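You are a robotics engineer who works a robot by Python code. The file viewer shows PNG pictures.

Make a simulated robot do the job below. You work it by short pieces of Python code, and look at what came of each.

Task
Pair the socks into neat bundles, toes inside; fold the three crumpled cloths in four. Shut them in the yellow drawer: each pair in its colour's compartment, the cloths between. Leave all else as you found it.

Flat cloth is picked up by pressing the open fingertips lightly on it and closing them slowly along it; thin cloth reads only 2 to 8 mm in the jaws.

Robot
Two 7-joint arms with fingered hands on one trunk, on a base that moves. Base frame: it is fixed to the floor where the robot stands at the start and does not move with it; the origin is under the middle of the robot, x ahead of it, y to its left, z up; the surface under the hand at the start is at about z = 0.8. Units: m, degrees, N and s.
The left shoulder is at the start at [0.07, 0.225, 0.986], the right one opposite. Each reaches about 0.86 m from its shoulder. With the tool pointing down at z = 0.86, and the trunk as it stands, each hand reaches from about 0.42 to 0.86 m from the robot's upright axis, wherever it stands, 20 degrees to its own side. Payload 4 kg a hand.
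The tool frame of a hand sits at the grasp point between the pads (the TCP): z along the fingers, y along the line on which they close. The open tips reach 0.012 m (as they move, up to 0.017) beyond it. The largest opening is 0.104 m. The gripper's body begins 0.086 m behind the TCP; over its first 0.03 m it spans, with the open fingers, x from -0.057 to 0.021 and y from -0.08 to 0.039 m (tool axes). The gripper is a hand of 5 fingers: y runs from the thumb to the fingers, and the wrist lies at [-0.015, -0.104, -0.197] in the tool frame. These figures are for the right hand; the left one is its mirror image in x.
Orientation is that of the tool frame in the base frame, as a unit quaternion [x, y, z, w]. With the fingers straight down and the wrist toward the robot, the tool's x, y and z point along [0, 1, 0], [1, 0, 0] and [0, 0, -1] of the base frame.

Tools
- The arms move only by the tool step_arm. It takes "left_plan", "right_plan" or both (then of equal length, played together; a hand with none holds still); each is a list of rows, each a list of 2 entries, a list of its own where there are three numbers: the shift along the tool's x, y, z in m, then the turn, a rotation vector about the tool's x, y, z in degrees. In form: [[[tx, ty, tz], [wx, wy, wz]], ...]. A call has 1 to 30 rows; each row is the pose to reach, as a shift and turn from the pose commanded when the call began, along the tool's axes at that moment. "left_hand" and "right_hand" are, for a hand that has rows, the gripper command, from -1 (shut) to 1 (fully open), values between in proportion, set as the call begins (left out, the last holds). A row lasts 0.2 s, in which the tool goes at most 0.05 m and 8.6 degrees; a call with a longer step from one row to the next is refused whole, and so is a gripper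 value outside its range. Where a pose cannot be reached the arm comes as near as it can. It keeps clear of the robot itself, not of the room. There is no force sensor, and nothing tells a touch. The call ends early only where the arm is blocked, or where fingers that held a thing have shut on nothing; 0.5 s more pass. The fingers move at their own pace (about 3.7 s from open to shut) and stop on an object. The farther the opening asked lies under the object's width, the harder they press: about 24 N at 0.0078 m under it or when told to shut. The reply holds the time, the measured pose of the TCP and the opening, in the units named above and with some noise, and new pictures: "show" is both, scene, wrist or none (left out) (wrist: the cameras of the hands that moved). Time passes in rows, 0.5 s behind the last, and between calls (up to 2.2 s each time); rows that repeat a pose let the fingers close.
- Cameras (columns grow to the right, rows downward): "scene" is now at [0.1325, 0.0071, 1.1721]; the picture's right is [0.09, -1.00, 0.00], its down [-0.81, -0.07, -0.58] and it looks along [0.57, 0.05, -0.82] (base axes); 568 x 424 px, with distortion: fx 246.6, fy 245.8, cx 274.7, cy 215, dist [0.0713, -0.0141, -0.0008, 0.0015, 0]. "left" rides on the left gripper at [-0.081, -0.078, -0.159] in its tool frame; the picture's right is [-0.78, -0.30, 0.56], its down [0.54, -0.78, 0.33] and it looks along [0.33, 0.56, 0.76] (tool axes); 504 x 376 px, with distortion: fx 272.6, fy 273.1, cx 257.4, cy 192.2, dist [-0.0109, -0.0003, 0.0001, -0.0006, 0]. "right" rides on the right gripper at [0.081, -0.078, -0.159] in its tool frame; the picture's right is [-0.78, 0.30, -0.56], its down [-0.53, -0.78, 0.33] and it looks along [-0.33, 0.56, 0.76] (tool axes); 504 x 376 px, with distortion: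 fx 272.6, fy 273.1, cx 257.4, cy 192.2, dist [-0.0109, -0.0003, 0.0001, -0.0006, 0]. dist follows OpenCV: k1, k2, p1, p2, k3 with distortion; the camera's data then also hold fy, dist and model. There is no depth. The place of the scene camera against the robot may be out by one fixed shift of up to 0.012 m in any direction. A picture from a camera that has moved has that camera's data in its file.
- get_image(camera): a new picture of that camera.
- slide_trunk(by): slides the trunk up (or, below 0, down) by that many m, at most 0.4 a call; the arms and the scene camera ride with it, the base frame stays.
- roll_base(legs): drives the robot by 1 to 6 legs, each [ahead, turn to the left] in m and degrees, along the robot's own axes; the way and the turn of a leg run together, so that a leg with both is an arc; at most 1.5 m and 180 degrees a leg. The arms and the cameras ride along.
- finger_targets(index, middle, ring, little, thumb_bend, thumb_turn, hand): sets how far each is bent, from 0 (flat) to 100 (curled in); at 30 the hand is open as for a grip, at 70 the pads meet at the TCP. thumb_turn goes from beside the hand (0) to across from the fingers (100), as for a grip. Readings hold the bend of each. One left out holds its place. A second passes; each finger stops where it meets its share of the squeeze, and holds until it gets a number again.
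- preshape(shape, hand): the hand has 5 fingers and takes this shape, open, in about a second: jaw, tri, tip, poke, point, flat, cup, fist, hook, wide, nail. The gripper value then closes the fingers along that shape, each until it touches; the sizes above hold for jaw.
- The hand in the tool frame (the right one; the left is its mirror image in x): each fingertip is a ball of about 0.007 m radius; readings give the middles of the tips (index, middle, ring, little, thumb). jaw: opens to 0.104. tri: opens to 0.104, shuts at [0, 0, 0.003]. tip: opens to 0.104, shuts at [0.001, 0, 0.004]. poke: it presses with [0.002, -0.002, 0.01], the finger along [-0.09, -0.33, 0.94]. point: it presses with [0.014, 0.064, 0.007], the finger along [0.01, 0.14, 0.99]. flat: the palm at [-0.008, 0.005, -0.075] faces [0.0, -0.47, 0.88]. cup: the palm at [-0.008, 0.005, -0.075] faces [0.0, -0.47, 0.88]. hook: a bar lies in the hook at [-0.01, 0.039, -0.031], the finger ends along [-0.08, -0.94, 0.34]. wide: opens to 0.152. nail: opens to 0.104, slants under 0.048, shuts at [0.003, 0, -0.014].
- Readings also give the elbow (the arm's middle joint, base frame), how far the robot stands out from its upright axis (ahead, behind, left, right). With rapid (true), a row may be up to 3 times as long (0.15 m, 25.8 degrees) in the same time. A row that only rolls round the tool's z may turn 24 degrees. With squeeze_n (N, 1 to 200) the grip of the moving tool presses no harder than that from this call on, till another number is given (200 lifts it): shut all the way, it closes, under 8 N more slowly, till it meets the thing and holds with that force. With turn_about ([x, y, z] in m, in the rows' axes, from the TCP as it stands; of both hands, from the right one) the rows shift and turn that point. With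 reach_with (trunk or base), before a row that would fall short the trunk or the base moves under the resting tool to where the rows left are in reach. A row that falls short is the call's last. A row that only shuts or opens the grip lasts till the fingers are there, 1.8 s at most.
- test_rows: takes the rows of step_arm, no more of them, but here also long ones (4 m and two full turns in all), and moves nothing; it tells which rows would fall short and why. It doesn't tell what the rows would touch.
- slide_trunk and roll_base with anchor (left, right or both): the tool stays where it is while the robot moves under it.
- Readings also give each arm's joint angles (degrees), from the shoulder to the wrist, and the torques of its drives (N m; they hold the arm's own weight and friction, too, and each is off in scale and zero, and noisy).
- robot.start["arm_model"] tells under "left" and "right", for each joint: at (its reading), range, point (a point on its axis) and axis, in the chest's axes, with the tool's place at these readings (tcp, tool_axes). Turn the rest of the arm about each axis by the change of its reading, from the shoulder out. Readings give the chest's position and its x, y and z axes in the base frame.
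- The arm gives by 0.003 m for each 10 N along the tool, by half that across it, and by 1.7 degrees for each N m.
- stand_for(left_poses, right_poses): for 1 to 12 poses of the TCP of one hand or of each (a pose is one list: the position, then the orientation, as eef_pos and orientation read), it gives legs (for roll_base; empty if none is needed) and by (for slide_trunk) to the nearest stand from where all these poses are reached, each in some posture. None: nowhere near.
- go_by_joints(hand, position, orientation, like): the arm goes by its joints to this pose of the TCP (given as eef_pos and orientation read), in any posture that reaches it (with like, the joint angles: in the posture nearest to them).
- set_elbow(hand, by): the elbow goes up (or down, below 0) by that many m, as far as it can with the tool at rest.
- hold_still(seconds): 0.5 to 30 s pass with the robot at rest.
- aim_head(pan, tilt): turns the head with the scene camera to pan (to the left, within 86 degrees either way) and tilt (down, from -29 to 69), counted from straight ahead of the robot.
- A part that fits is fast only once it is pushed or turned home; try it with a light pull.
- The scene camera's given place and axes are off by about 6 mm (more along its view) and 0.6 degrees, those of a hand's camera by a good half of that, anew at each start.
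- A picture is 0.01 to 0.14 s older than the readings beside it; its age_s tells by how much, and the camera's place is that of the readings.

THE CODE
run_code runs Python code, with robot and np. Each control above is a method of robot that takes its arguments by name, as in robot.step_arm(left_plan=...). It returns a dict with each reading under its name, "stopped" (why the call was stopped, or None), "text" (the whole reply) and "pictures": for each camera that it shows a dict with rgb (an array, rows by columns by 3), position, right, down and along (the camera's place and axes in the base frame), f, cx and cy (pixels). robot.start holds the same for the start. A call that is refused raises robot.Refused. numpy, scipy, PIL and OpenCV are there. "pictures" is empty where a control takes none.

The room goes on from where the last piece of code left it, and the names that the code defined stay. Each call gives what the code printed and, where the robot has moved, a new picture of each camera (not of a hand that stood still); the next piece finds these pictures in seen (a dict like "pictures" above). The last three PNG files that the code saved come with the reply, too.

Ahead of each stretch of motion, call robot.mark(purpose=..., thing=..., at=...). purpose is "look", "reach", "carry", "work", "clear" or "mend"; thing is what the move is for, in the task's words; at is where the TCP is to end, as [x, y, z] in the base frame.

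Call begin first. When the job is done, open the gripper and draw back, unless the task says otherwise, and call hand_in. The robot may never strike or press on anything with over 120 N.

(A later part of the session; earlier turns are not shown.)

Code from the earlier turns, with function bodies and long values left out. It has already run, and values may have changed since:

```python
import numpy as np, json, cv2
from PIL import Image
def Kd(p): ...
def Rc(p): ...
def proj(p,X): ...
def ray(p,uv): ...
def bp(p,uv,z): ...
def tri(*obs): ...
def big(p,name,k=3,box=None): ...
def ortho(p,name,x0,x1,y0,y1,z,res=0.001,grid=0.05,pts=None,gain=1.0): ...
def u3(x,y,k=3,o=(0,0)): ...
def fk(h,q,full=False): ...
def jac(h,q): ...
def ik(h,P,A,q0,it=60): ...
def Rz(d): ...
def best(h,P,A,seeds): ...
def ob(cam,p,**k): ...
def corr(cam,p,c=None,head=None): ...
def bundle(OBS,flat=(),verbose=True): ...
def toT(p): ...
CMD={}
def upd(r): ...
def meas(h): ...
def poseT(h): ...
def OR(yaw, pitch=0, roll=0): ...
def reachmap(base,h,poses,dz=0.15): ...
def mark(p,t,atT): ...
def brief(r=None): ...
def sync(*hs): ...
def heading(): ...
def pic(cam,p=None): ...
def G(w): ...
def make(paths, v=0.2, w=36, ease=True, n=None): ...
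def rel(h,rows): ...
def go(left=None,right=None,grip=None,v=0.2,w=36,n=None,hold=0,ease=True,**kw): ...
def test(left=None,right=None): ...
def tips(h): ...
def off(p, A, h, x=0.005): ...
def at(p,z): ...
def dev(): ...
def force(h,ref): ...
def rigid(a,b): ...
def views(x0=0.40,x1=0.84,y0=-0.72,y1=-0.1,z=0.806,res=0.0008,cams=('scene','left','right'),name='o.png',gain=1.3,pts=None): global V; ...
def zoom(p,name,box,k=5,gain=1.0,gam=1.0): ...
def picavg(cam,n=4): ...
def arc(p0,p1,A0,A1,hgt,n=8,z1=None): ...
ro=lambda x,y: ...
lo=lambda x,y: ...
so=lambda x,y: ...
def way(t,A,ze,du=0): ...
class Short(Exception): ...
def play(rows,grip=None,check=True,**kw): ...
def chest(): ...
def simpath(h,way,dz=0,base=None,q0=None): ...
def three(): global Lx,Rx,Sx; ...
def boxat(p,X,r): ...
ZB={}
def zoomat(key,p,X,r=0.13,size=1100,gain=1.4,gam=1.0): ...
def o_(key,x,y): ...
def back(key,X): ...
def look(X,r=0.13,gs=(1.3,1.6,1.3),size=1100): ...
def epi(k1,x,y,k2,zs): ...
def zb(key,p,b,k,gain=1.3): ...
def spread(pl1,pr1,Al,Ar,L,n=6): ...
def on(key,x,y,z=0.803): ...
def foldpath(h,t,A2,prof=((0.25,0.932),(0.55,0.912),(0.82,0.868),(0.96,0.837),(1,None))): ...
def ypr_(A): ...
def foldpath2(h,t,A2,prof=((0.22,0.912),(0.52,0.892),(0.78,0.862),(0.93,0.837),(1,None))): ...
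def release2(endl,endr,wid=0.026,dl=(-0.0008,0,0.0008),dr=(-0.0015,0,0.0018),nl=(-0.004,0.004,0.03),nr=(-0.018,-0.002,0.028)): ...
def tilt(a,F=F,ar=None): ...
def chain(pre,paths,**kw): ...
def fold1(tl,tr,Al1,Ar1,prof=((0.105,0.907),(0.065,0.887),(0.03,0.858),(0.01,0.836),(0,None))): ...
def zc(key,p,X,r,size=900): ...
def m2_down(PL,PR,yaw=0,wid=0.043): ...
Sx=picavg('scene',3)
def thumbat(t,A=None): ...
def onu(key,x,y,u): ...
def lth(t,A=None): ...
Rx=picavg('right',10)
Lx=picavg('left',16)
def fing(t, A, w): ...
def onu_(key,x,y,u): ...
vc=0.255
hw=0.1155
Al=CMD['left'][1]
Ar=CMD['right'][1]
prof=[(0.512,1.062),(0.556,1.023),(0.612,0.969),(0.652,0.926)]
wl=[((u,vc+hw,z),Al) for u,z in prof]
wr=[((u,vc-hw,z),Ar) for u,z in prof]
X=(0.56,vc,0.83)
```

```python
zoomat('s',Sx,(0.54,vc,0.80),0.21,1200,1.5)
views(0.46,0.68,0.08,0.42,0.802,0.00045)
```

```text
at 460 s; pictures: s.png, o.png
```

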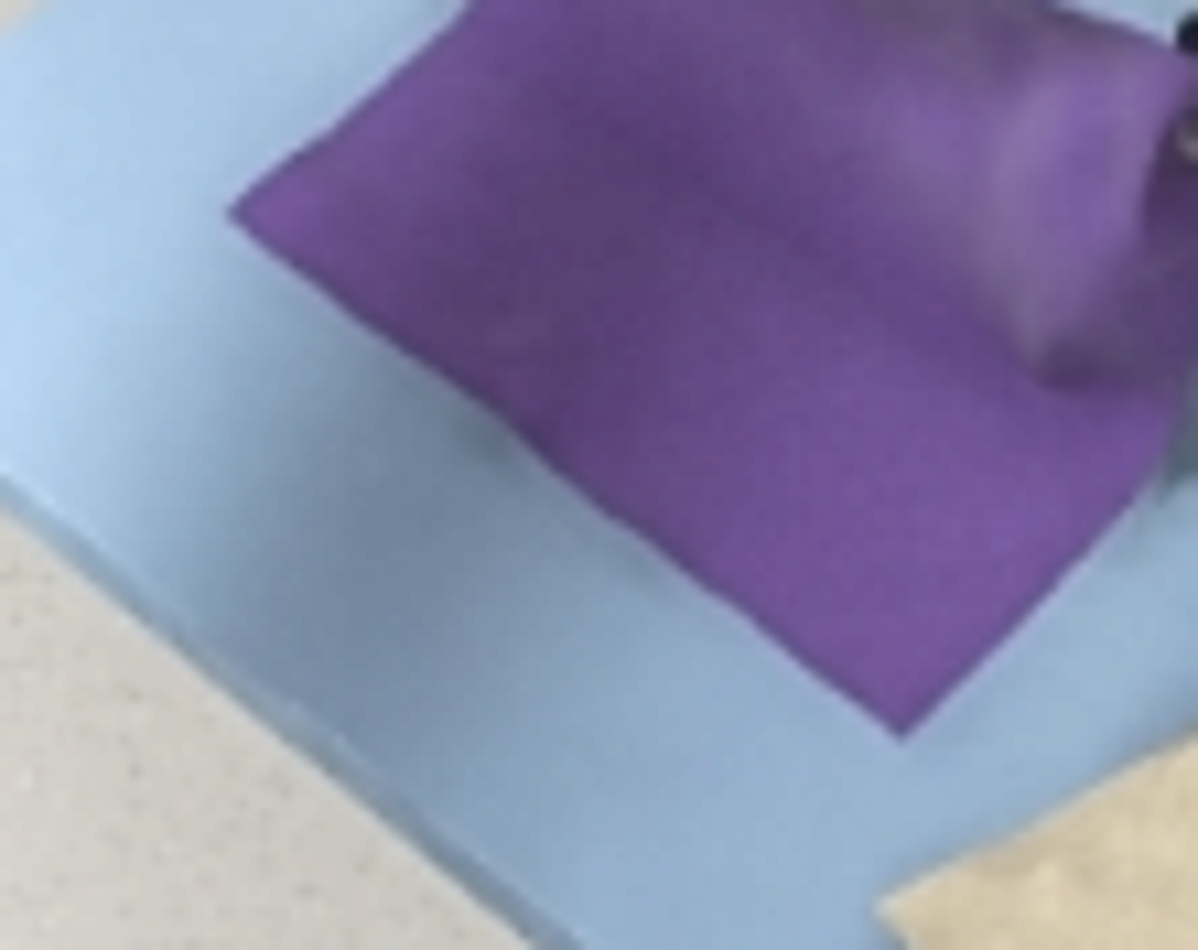

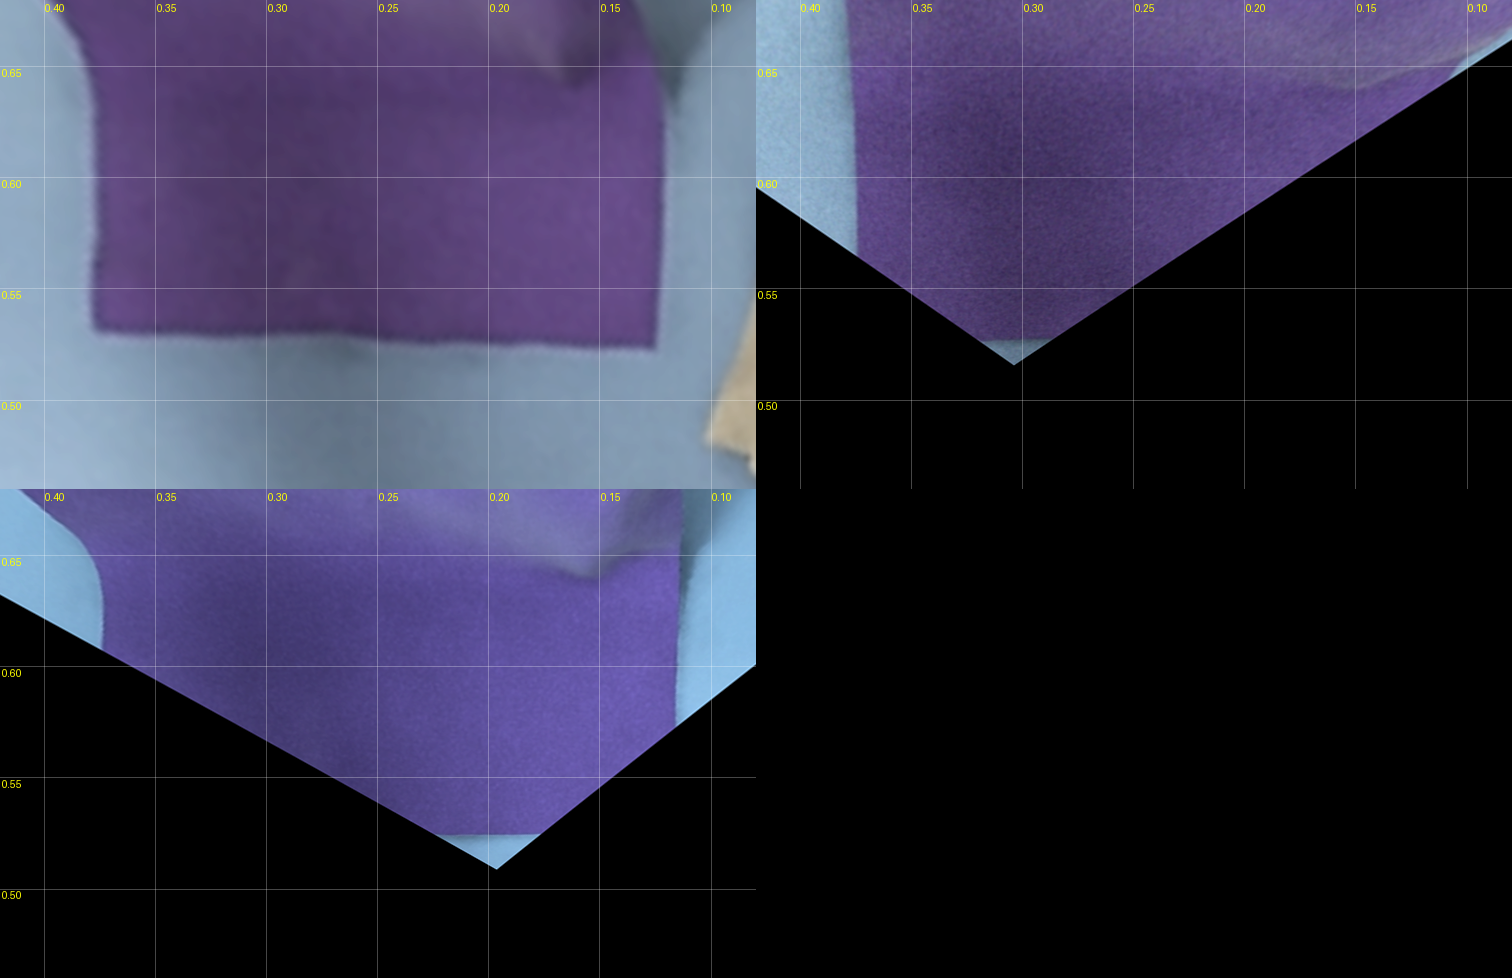

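```python
tl=(0.5505,0.3645,0.8225); tr=(0.545,0.1325,0.8225)
W=fold1(tl,tr,OR(-24,38,0),OR(14,38,0))
mark('work','purple cloth',tr)
go(left=W['left'],right=W['right'],v=0.085,w=24)
brief()
three()
zoomat('l',Lx,(0.54,0.35,0.81),0.07,900,1.5); zoomat('r',Rx,(0.54,0.15,0.81),0.07,900,1.7); zoomat('s',Sx,(0.57,0.25,0.81),0.19,1100,1.5)
```

```text
left [0.5505 0.3653 0.8225] ypr [-23.8  38.2   0. ] w 0.0 q [31, 39, -48, 69, 140, -32, -98]
right [0.5445 0.1336 0.8229] ypr [14.2 38.2 -0.1] w 0.0 q [58, 10, -118, 97, -12, -109, 123]
t 462.7 stopped None
at 463 s; pictures: scene, right, left, l.png, r.png, s.png
```

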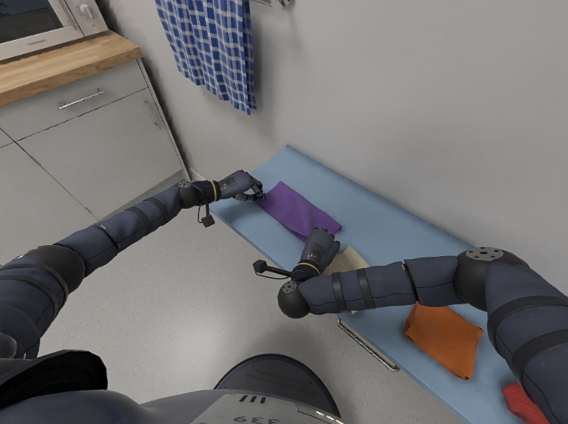

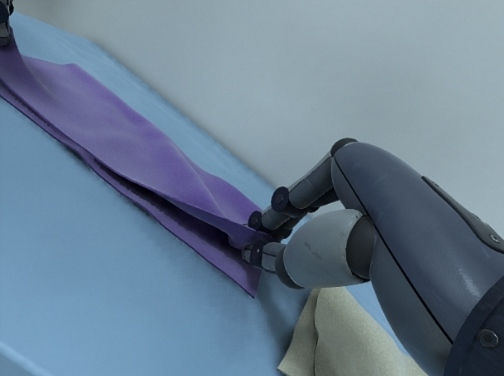

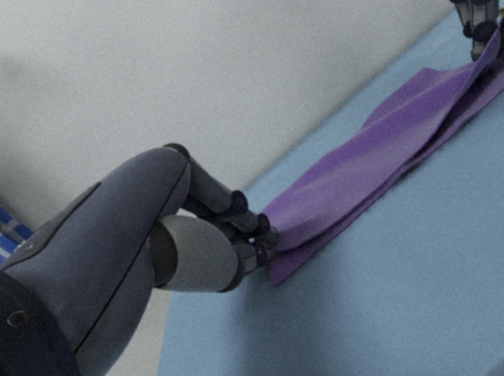

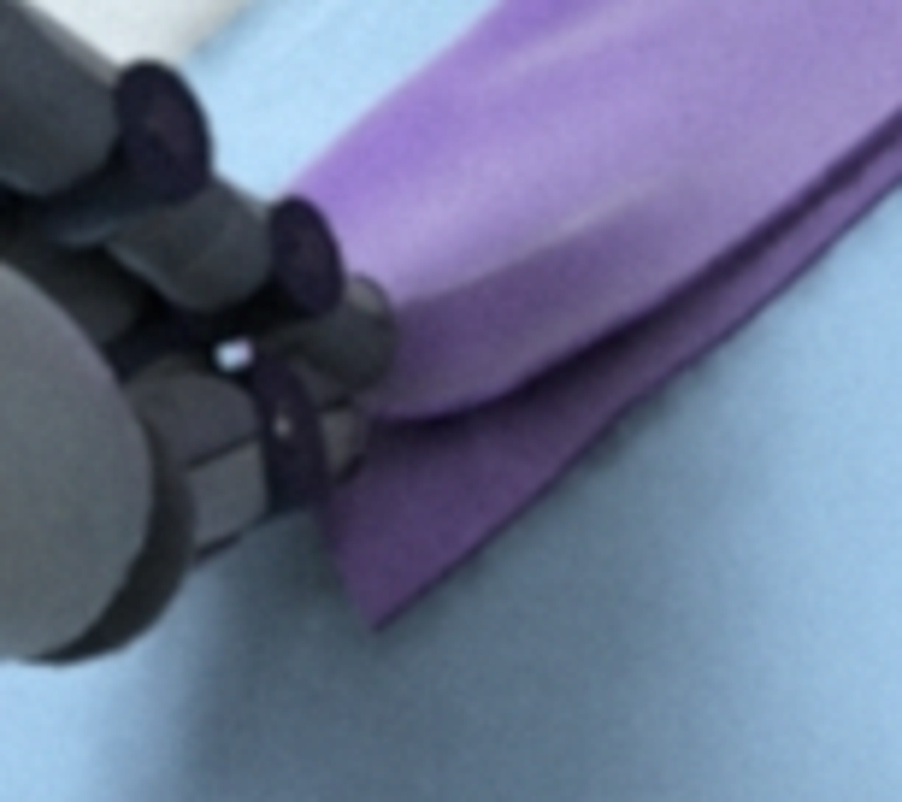

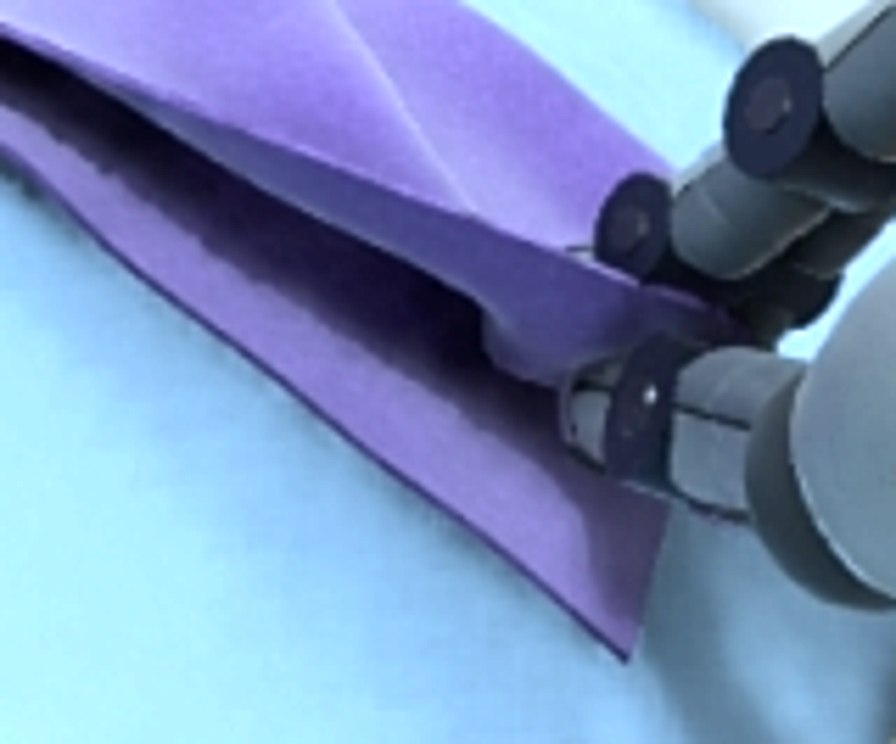

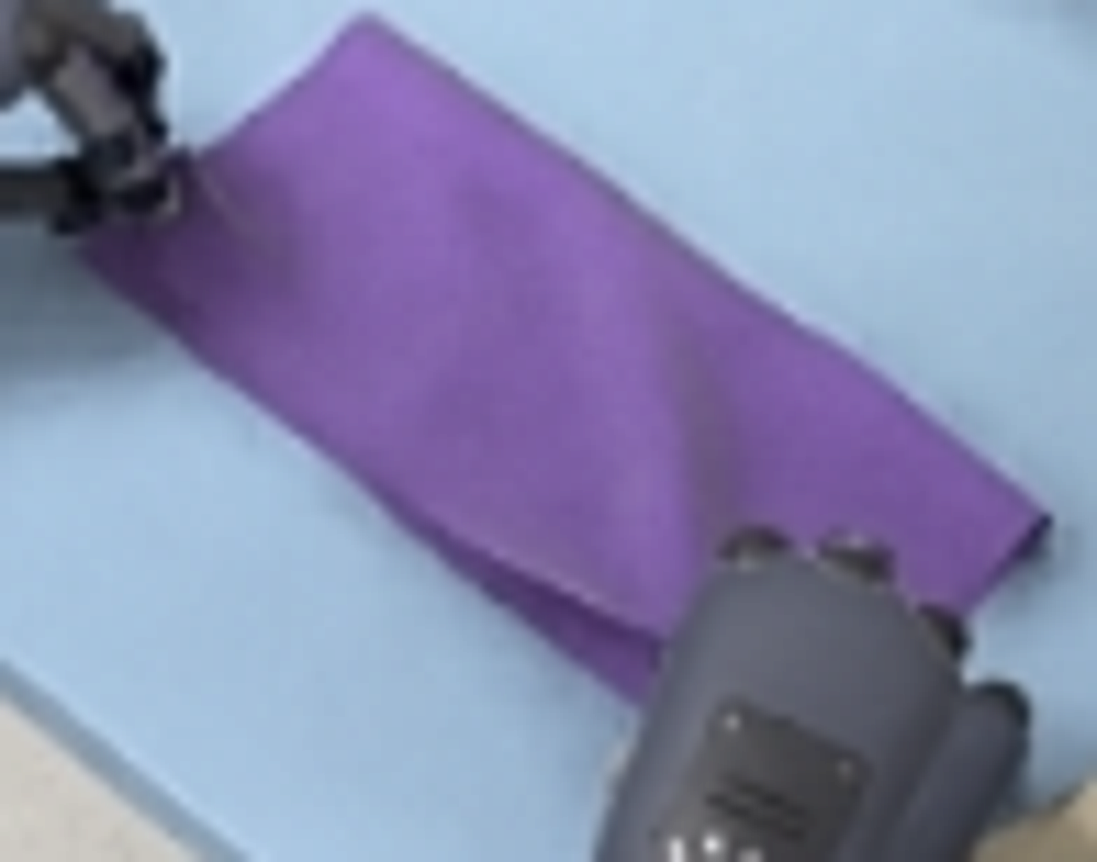

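```python
endl=((0.525,0.335,0.895),OR(-64,16,0)); endr=((0.575,0.155,0.90),OR(52,20,4))
mark('clear','purple cloth',endl[0])
release2(endl,endr,wid=0.03,dl=(-0.0015,0.0005,0.0018),dr=(-0.0015,0,0.0018),nl=(-0.018,0.006,0.028),nr=(-0.018,-0.002,0.028))
brief()
views(0.48,0.70,0.08,0.42,0.805,0.00045)
```

```text
left [0.5252 0.3362 0.8949] ypr [-64.2  15.7   0.1] w 0.0285 q [60, 37, -68, 64, 121, -70, -84]
right [0.575  0.1551 0.8996] ypr [51.9 19.8  3.9] w 0.0294 q [75, 36, -109, 113, 4, -52, 94]
t 465.6 stopped None
at 466 s; pictures: scene, right, left, o.png
```

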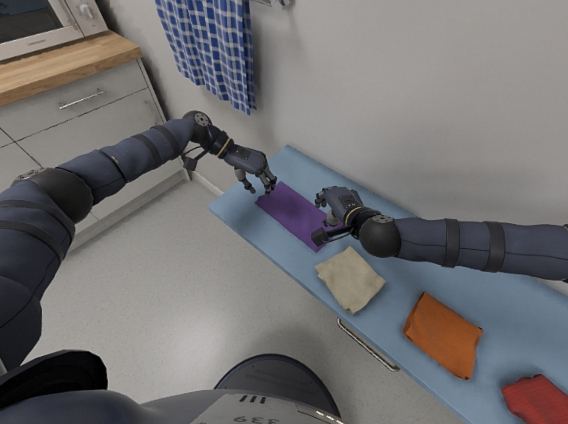

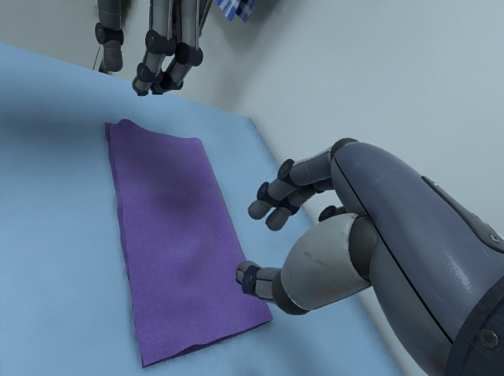

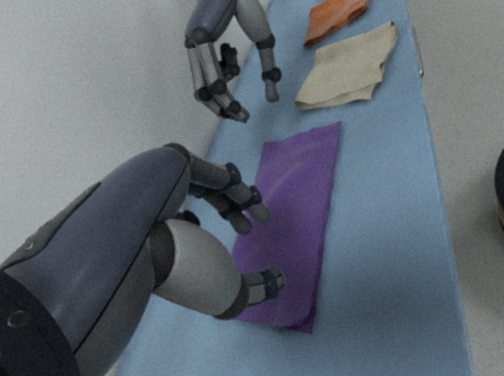

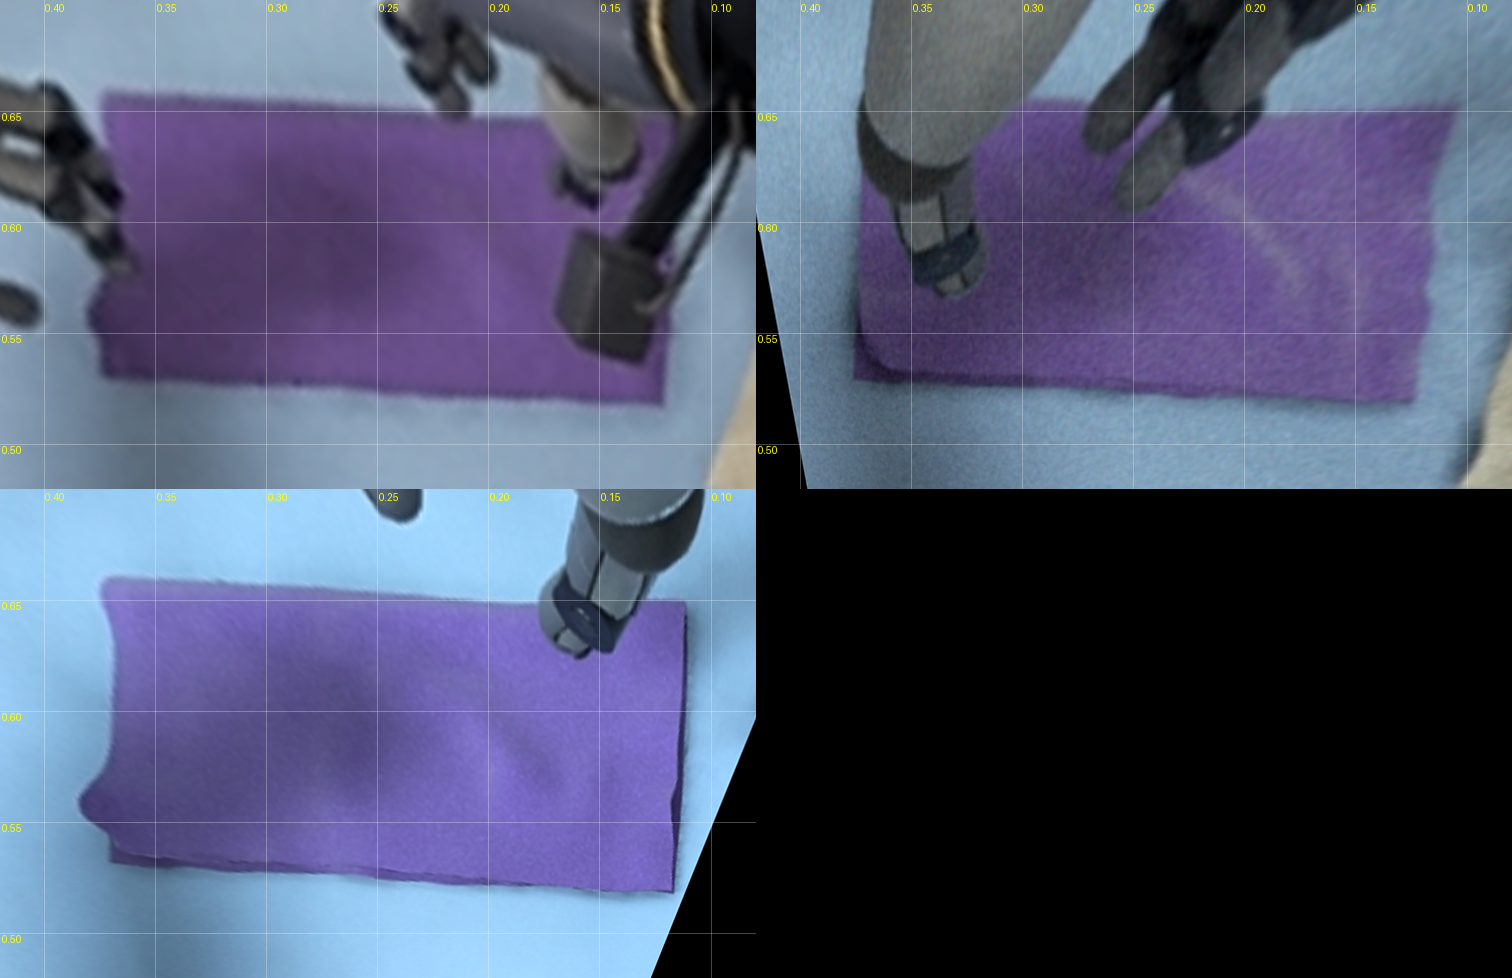

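```python
three(); zc('l',Lx,(0.54,0.365,0.808),0.04); zc('r',Rx,(0.54,0.365,0.808),0.04)
PL=np.array([0.5525,0.2445,0.8108]); PR=np.array([0.640,0.2415,0.8108])
wl,wr=m2_down(PL,PR,yaw=-2)
up_l=[(at(PL,0.90),OR(-92,0,4)),(at(PL,0.938)+[-0.055,0,0],OR(-90,0,5))]
up_r=[(at(PR,0.90),OR(88,0,6)),(at(PR,0.938)+[-0.058,0.003,0],OR(90,0,5))]
prof=[(0.006,0.917,.25),(-0.03,0.899,.55),(-0.07,0.866,.85),(-0.102,0.835,1),(-0.111,0.825,1)]
dn_l=[(at(up_l[-1][0],z)+[0,dv,0],OR(-90,-16*k,5)) for dv,z,k in prof]; dn_r=[(at(up_r[-1][0],z)+[0,dv,0],OR(90,27*k,5)) for dv,z,k in prof]
test(left=wl+up_l+dn_l,right=wr+up_r+dn_r)
for e in simpath('left',wl+up_l+dn_l): print(e)
```

```text
every row is in reach
left fingertips at the last pose, as now bent (base frame): [[0.446, 0.229, 0.815], [0.464, 0.233, 0.816], [0.472, 0.247, 0.882], [0.482, 0.248, 0.89], [0.445, 0.273, 0.829]]
right fingertips at the last pose, as now bent (base frame): [[0.518, 0.289, 0.832], [0.534, 0.293, 0.831], [0.568, 0.249, 0.869], [0.581, 0.248, 0.874], [0.536, 0.252, 0.812]]
(0, [67, 24, -77, 58, 109, -78, -93])
(0, [64, 19, -79, 56, 107, -75, -95])
(0, [63, 17, -80, 52, 106, -74, -97])
(0, [69, 23, -78, 65, 108, -78, -88])
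(0, [70, 35, -77, 85, 108, -75, -77])
(0, [69, 35, -79, 85, 104, -73, -77])
(0, [70, 31, -83, 90, 97, -70, -68])
(0, [69, 26, -88, 91, 88, -67, -60])
(0, [67, 21, -91, 90, 82, -64, -55])
(0, [66, 19, -92, 89, 81, -63, -54])
at 466 s; pictures: scene, l.png, r.png
```

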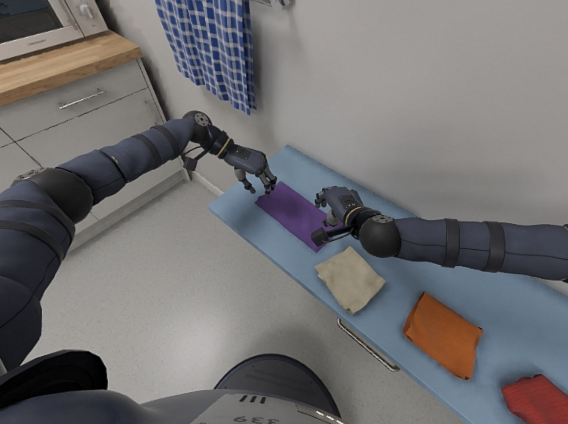

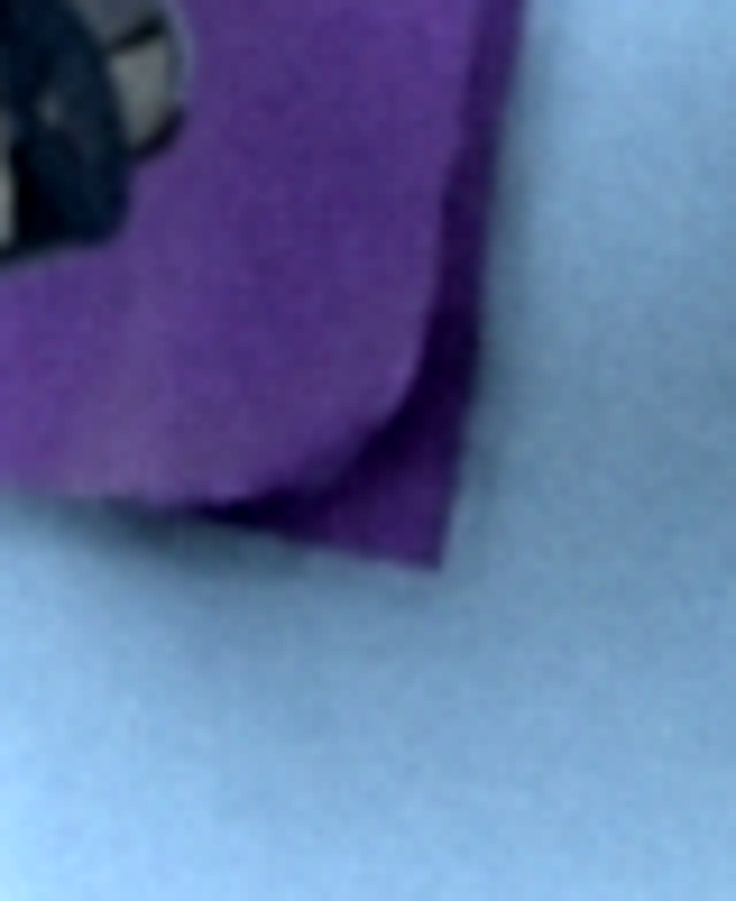

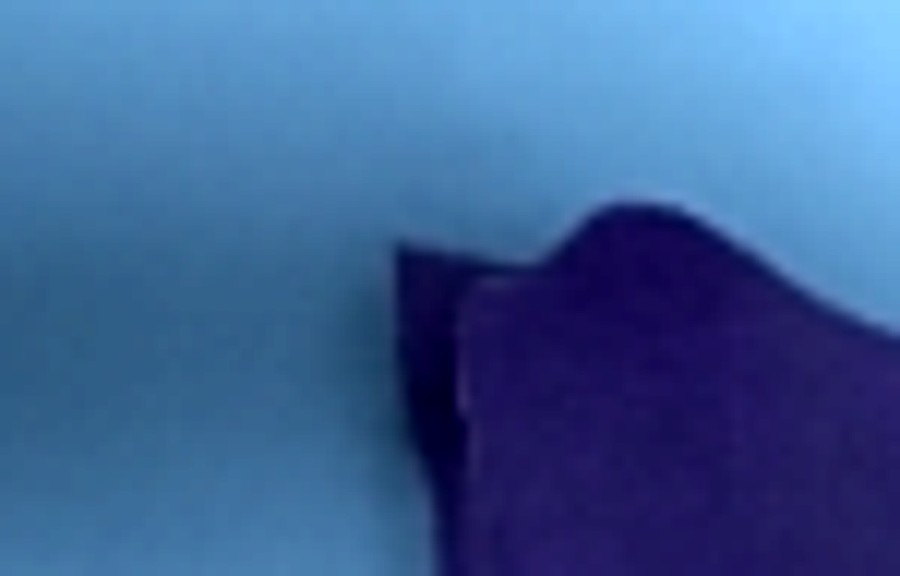

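```python
print('lower corner',tri(o_('l',440,568),o_('r',397,243)))
print('tip?',on('l',315,512,0.804).round(4))
print('hump',tri(o_('l',190,503),o_('r',640,205)))
print('edge',tri(o_('l',405,405),o_('r',460,310)))
Lx=picavg('left',24); p=Lx
b=boxat(p,(0.538,0.366,0.807),0.025); a=np.array(Image.fromarray(p['rgb']).crop(b).resize(((b[2]-b[0])*18,(b[3]-b[1])*18),Image.BICUBIC)).astype(float)
g_=a[...,0]*0.5+a[...,2]*0.5; Image.fromarray(np.clip((g_-30)/(95-30)*255,0,255).astype(np.uint8)).save('k.png'); ZB['k']=(p,b,18); print(p['position'])
Rx=picavg('right',12); p=Rx
b=boxat(p,(0.538,0.366,0.807),0.03); a=np.array(Image.fromarray(p['rgb']).crop(b).resize(((b[2]-b[0])*22,(b[3]-b[1])*22),Image.BICUBIC)).astype(float)
g_=a[...,0]*0.5+a[...,2]*0.5; Image.fromarray(np.clip((g_-40)/(90-40)*255,0,255).astype(np.uint8)).save('q.png'); ZB['q']=(p,b,22)
zc('s',picavg('scene',8),(0.538,0.366,0.807),0.04)
```

```text
lower corner (array([0.5331, 0.3755, 0.8007]), [0.001, 0.001])
tip? [0.5439 0.3726 0.804 ]
hump (array([0.5527, 0.3745, 0.8122]), [0.0002, 0.0002])
edge (array([0.5359, 0.3625, 0.8048]), [0.0008, 0.0008])
[0.39941488 0.40753126 1.02726255]
at 466 s; pictures: k.png, q.png, s.png
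```

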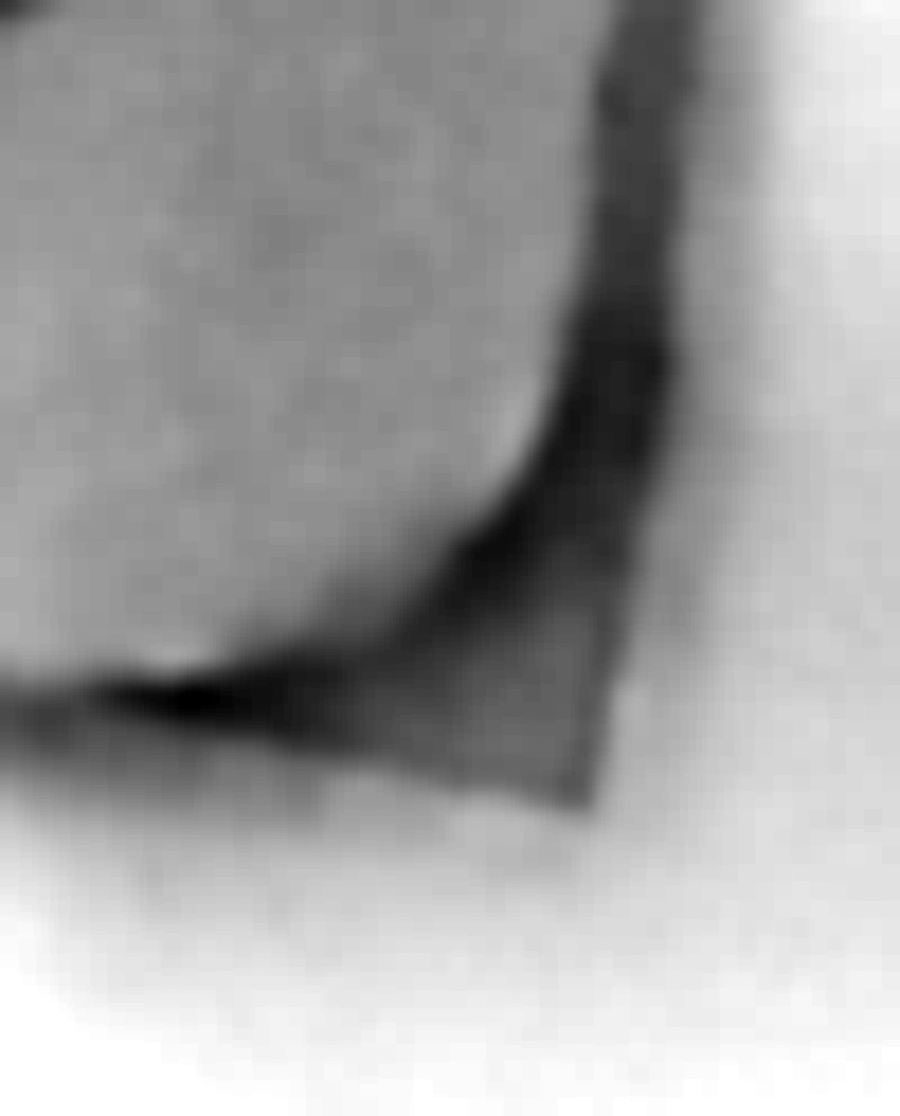

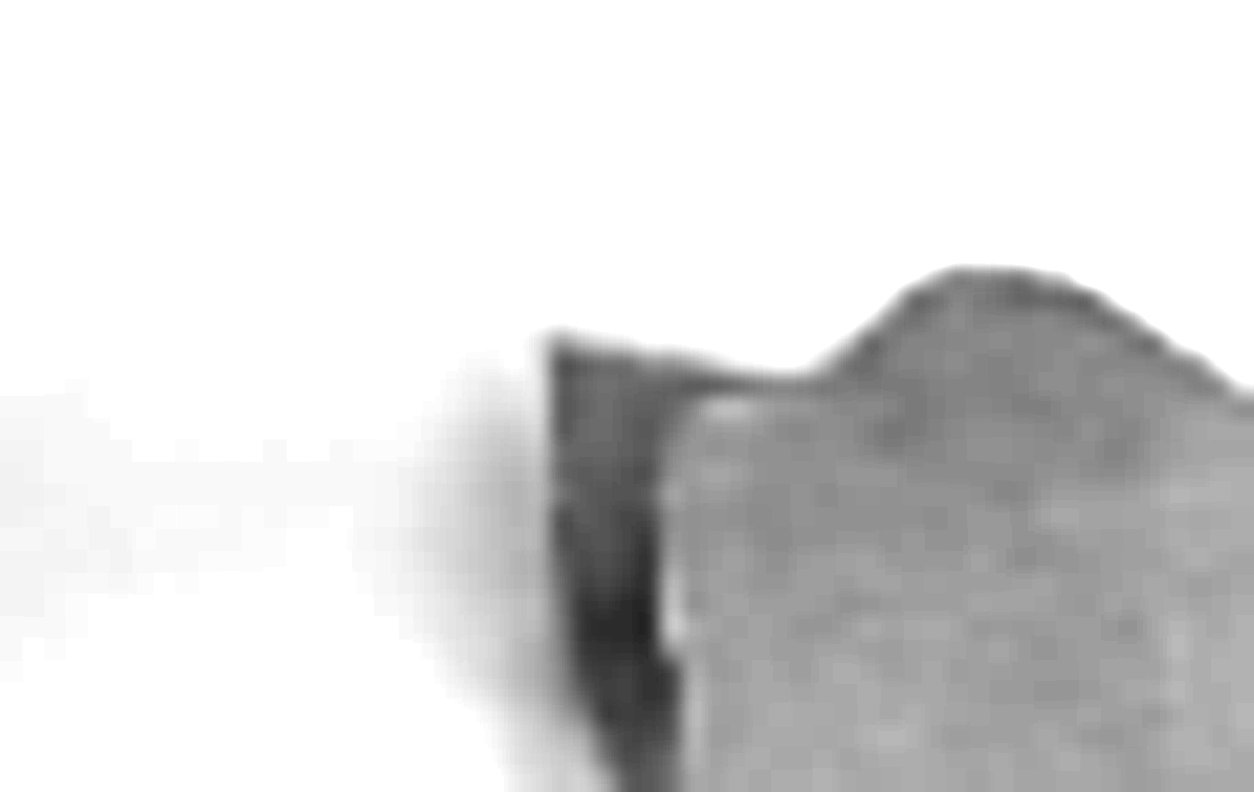

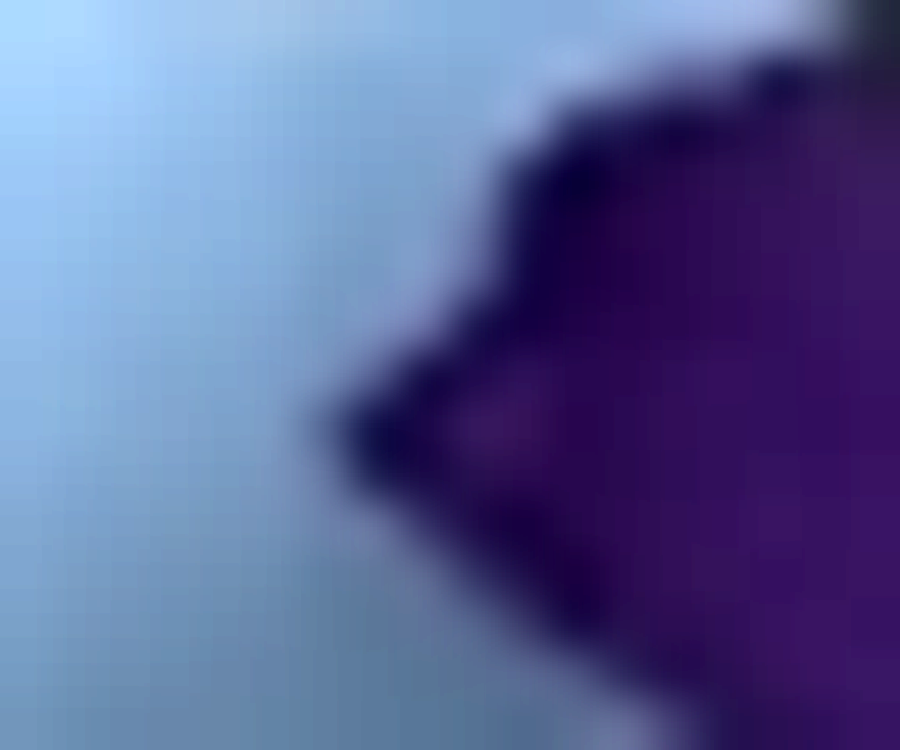

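```python
PL=np.array([0.5535,0.2525,0.8108]); PR=np.array([0.6405,0.2500,0.8108])
wl,wr=m2_down(PL,PR,yaw=-2)
mark('reach','purple cloth',PL)
go(left=wl,right=wr,grip={'left':0.043,'right':0.043},v=0.12)
brief(); print(tips('left').round(4)[[0,1,4]],tips('right').round(4)[[0,1,4]])
mark('work','purple cloth',at(PL,0.848))
rows={h:[CMD[h]]*10 for h in('left','right')}
play(rows,{'left':0.0,'right':0.0},squeeze_n=10)
go(left=[(at(PL,0.848),CMD['left'][1])],right=[(at(PR,0.848),CMD['right'][1])],v=0.06)
brief()
three(); X=(0.55,0.25,0.825)
zc('l',Lx,X,0.07); zc('r',Rx,(0.59,0.25,0.825),0.1); zc('s',Sx,X,0.1)
```

```text
left [0.5534 0.2522 0.8137] ypr [-91.9   0.1   3.1] w 0.0394 q [64, 17, -81, 50, 109, -74, -99]
right [0.64   0.2501 0.8129] ypr [88.3  0.9  7.1] w 0.0413 q [83, 2, -135, 46, -14, 27, 123]
t 468.2 stopped None
[[0.5429 0.2252 0.8095]
 [0.5608 0.2248 0.8097]
 [0.5546 0.2811 0.8107]] [[0.6318 0.2787 0.8105]
 [0.6482 0.2787 0.8082]
 [0.6377 0.2214 0.8098]]
left [0.5537 0.253  0.8484] ypr [-91.8  -0.1   3. ] w 0.0 q [67, 20, -80, 56, 109, -76, -94]
right [0.6401 0.2503 0.848 ] ypr [88.2  0.8  7.1] w 0.0 q [87, 6, -131, 52, -24, 27, 132]
t 474.0 stopped None
at 474 s; pictures: scene, right, left, l.png, r.png, s.png
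```

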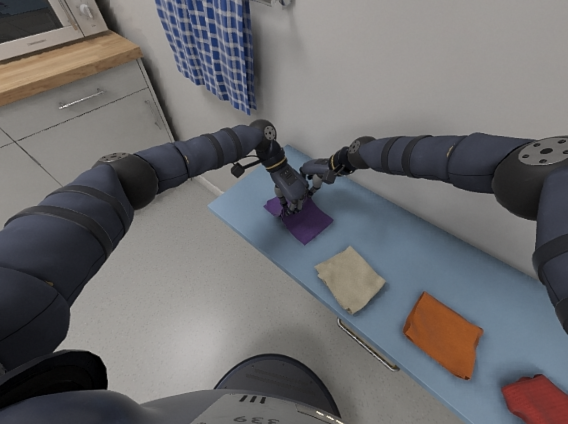

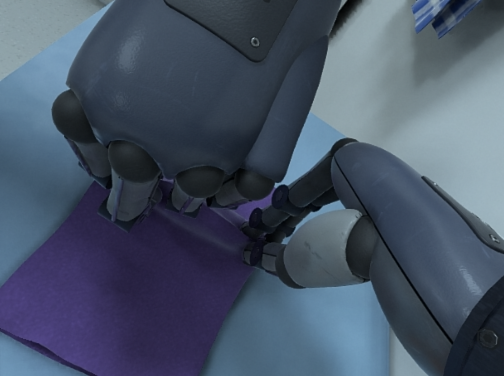

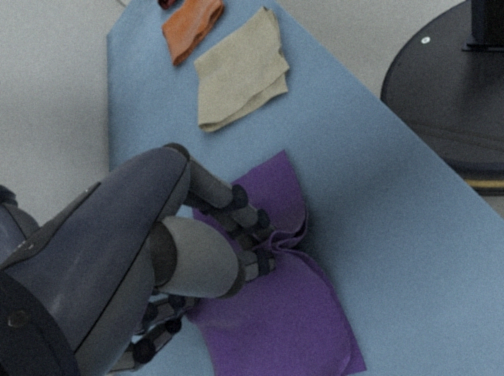

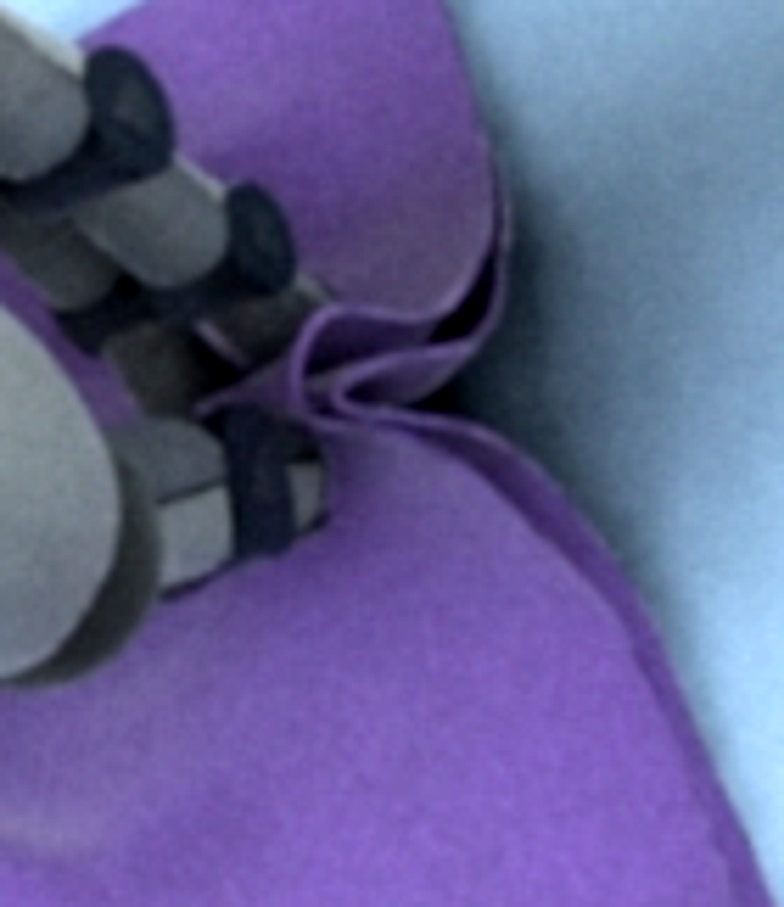

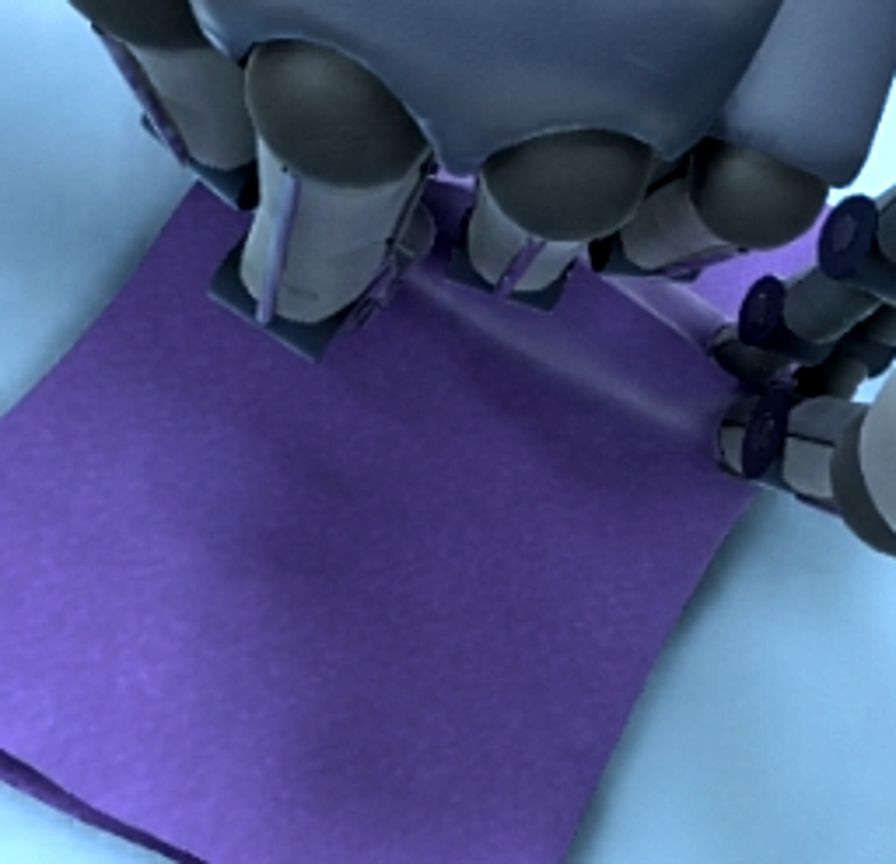

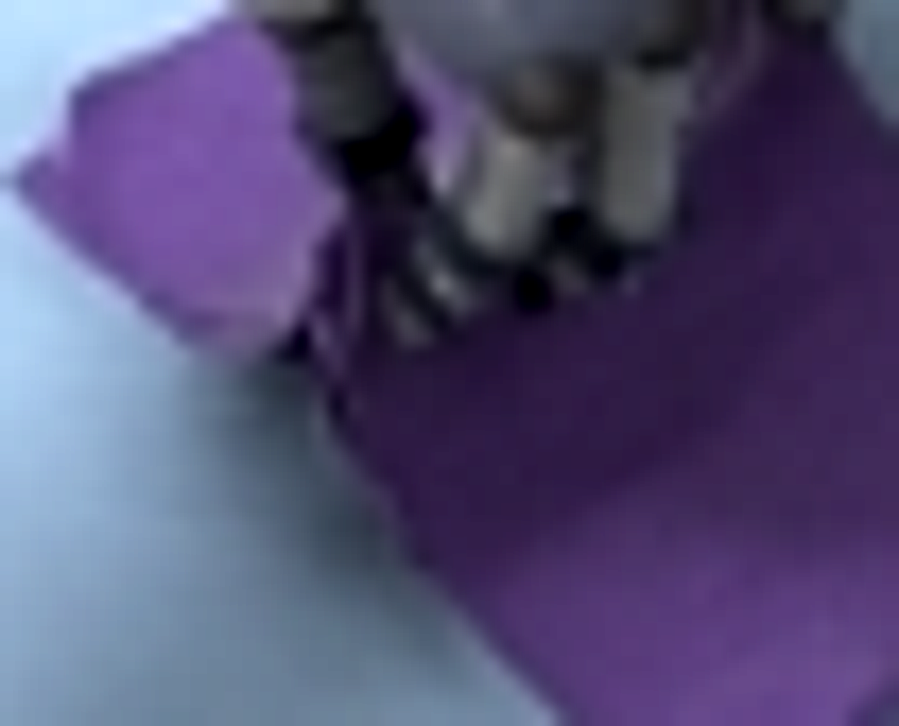

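```python
TL=np.array([0.481,0.2575,0.94]); TR=np.array([0.5655,0.2575,0.94])
up_l=[(at(PL,0.90),OR(-92,0,4)),(at(PL,0.93)+[-0.02,0.002,0],OR(-91,0,5)),(TL,OR(-90,0,5))]
up_r=[(at(PR,0.90),OR(88,0,6)),(at(PR,0.93)+[-0.021,0.003,0],OR(89,0,5)),(TR,OR(90,0,5))]
mark('work','purple cloth',TL)
go(left=up_l,right=up_r,v=0.10)
brief()
three(); X=(0.52,0.255,0.875)
zoomat('l',Lx,X,0.12,900,1.6); zoomat('r',Rx,X,0.12,900,1.8); zoomat('s',Sx,X,0.12,900,1.6)
```

```text
left [0.481  0.2578 0.9409] ypr [-89.9  -0.1   5. ] w 0.0 q [71, 39, -78, 88, 110, -74, -78]
right [0.5652 0.2574 0.9399] ypr [89.8  0.   4.8] w 0.0 q [107, 5, -137, 78, -34, 17, 156]
t 476.3 stopped None
at 479 s; pictures: scene, right, left, l.png, r.png, s.png
```

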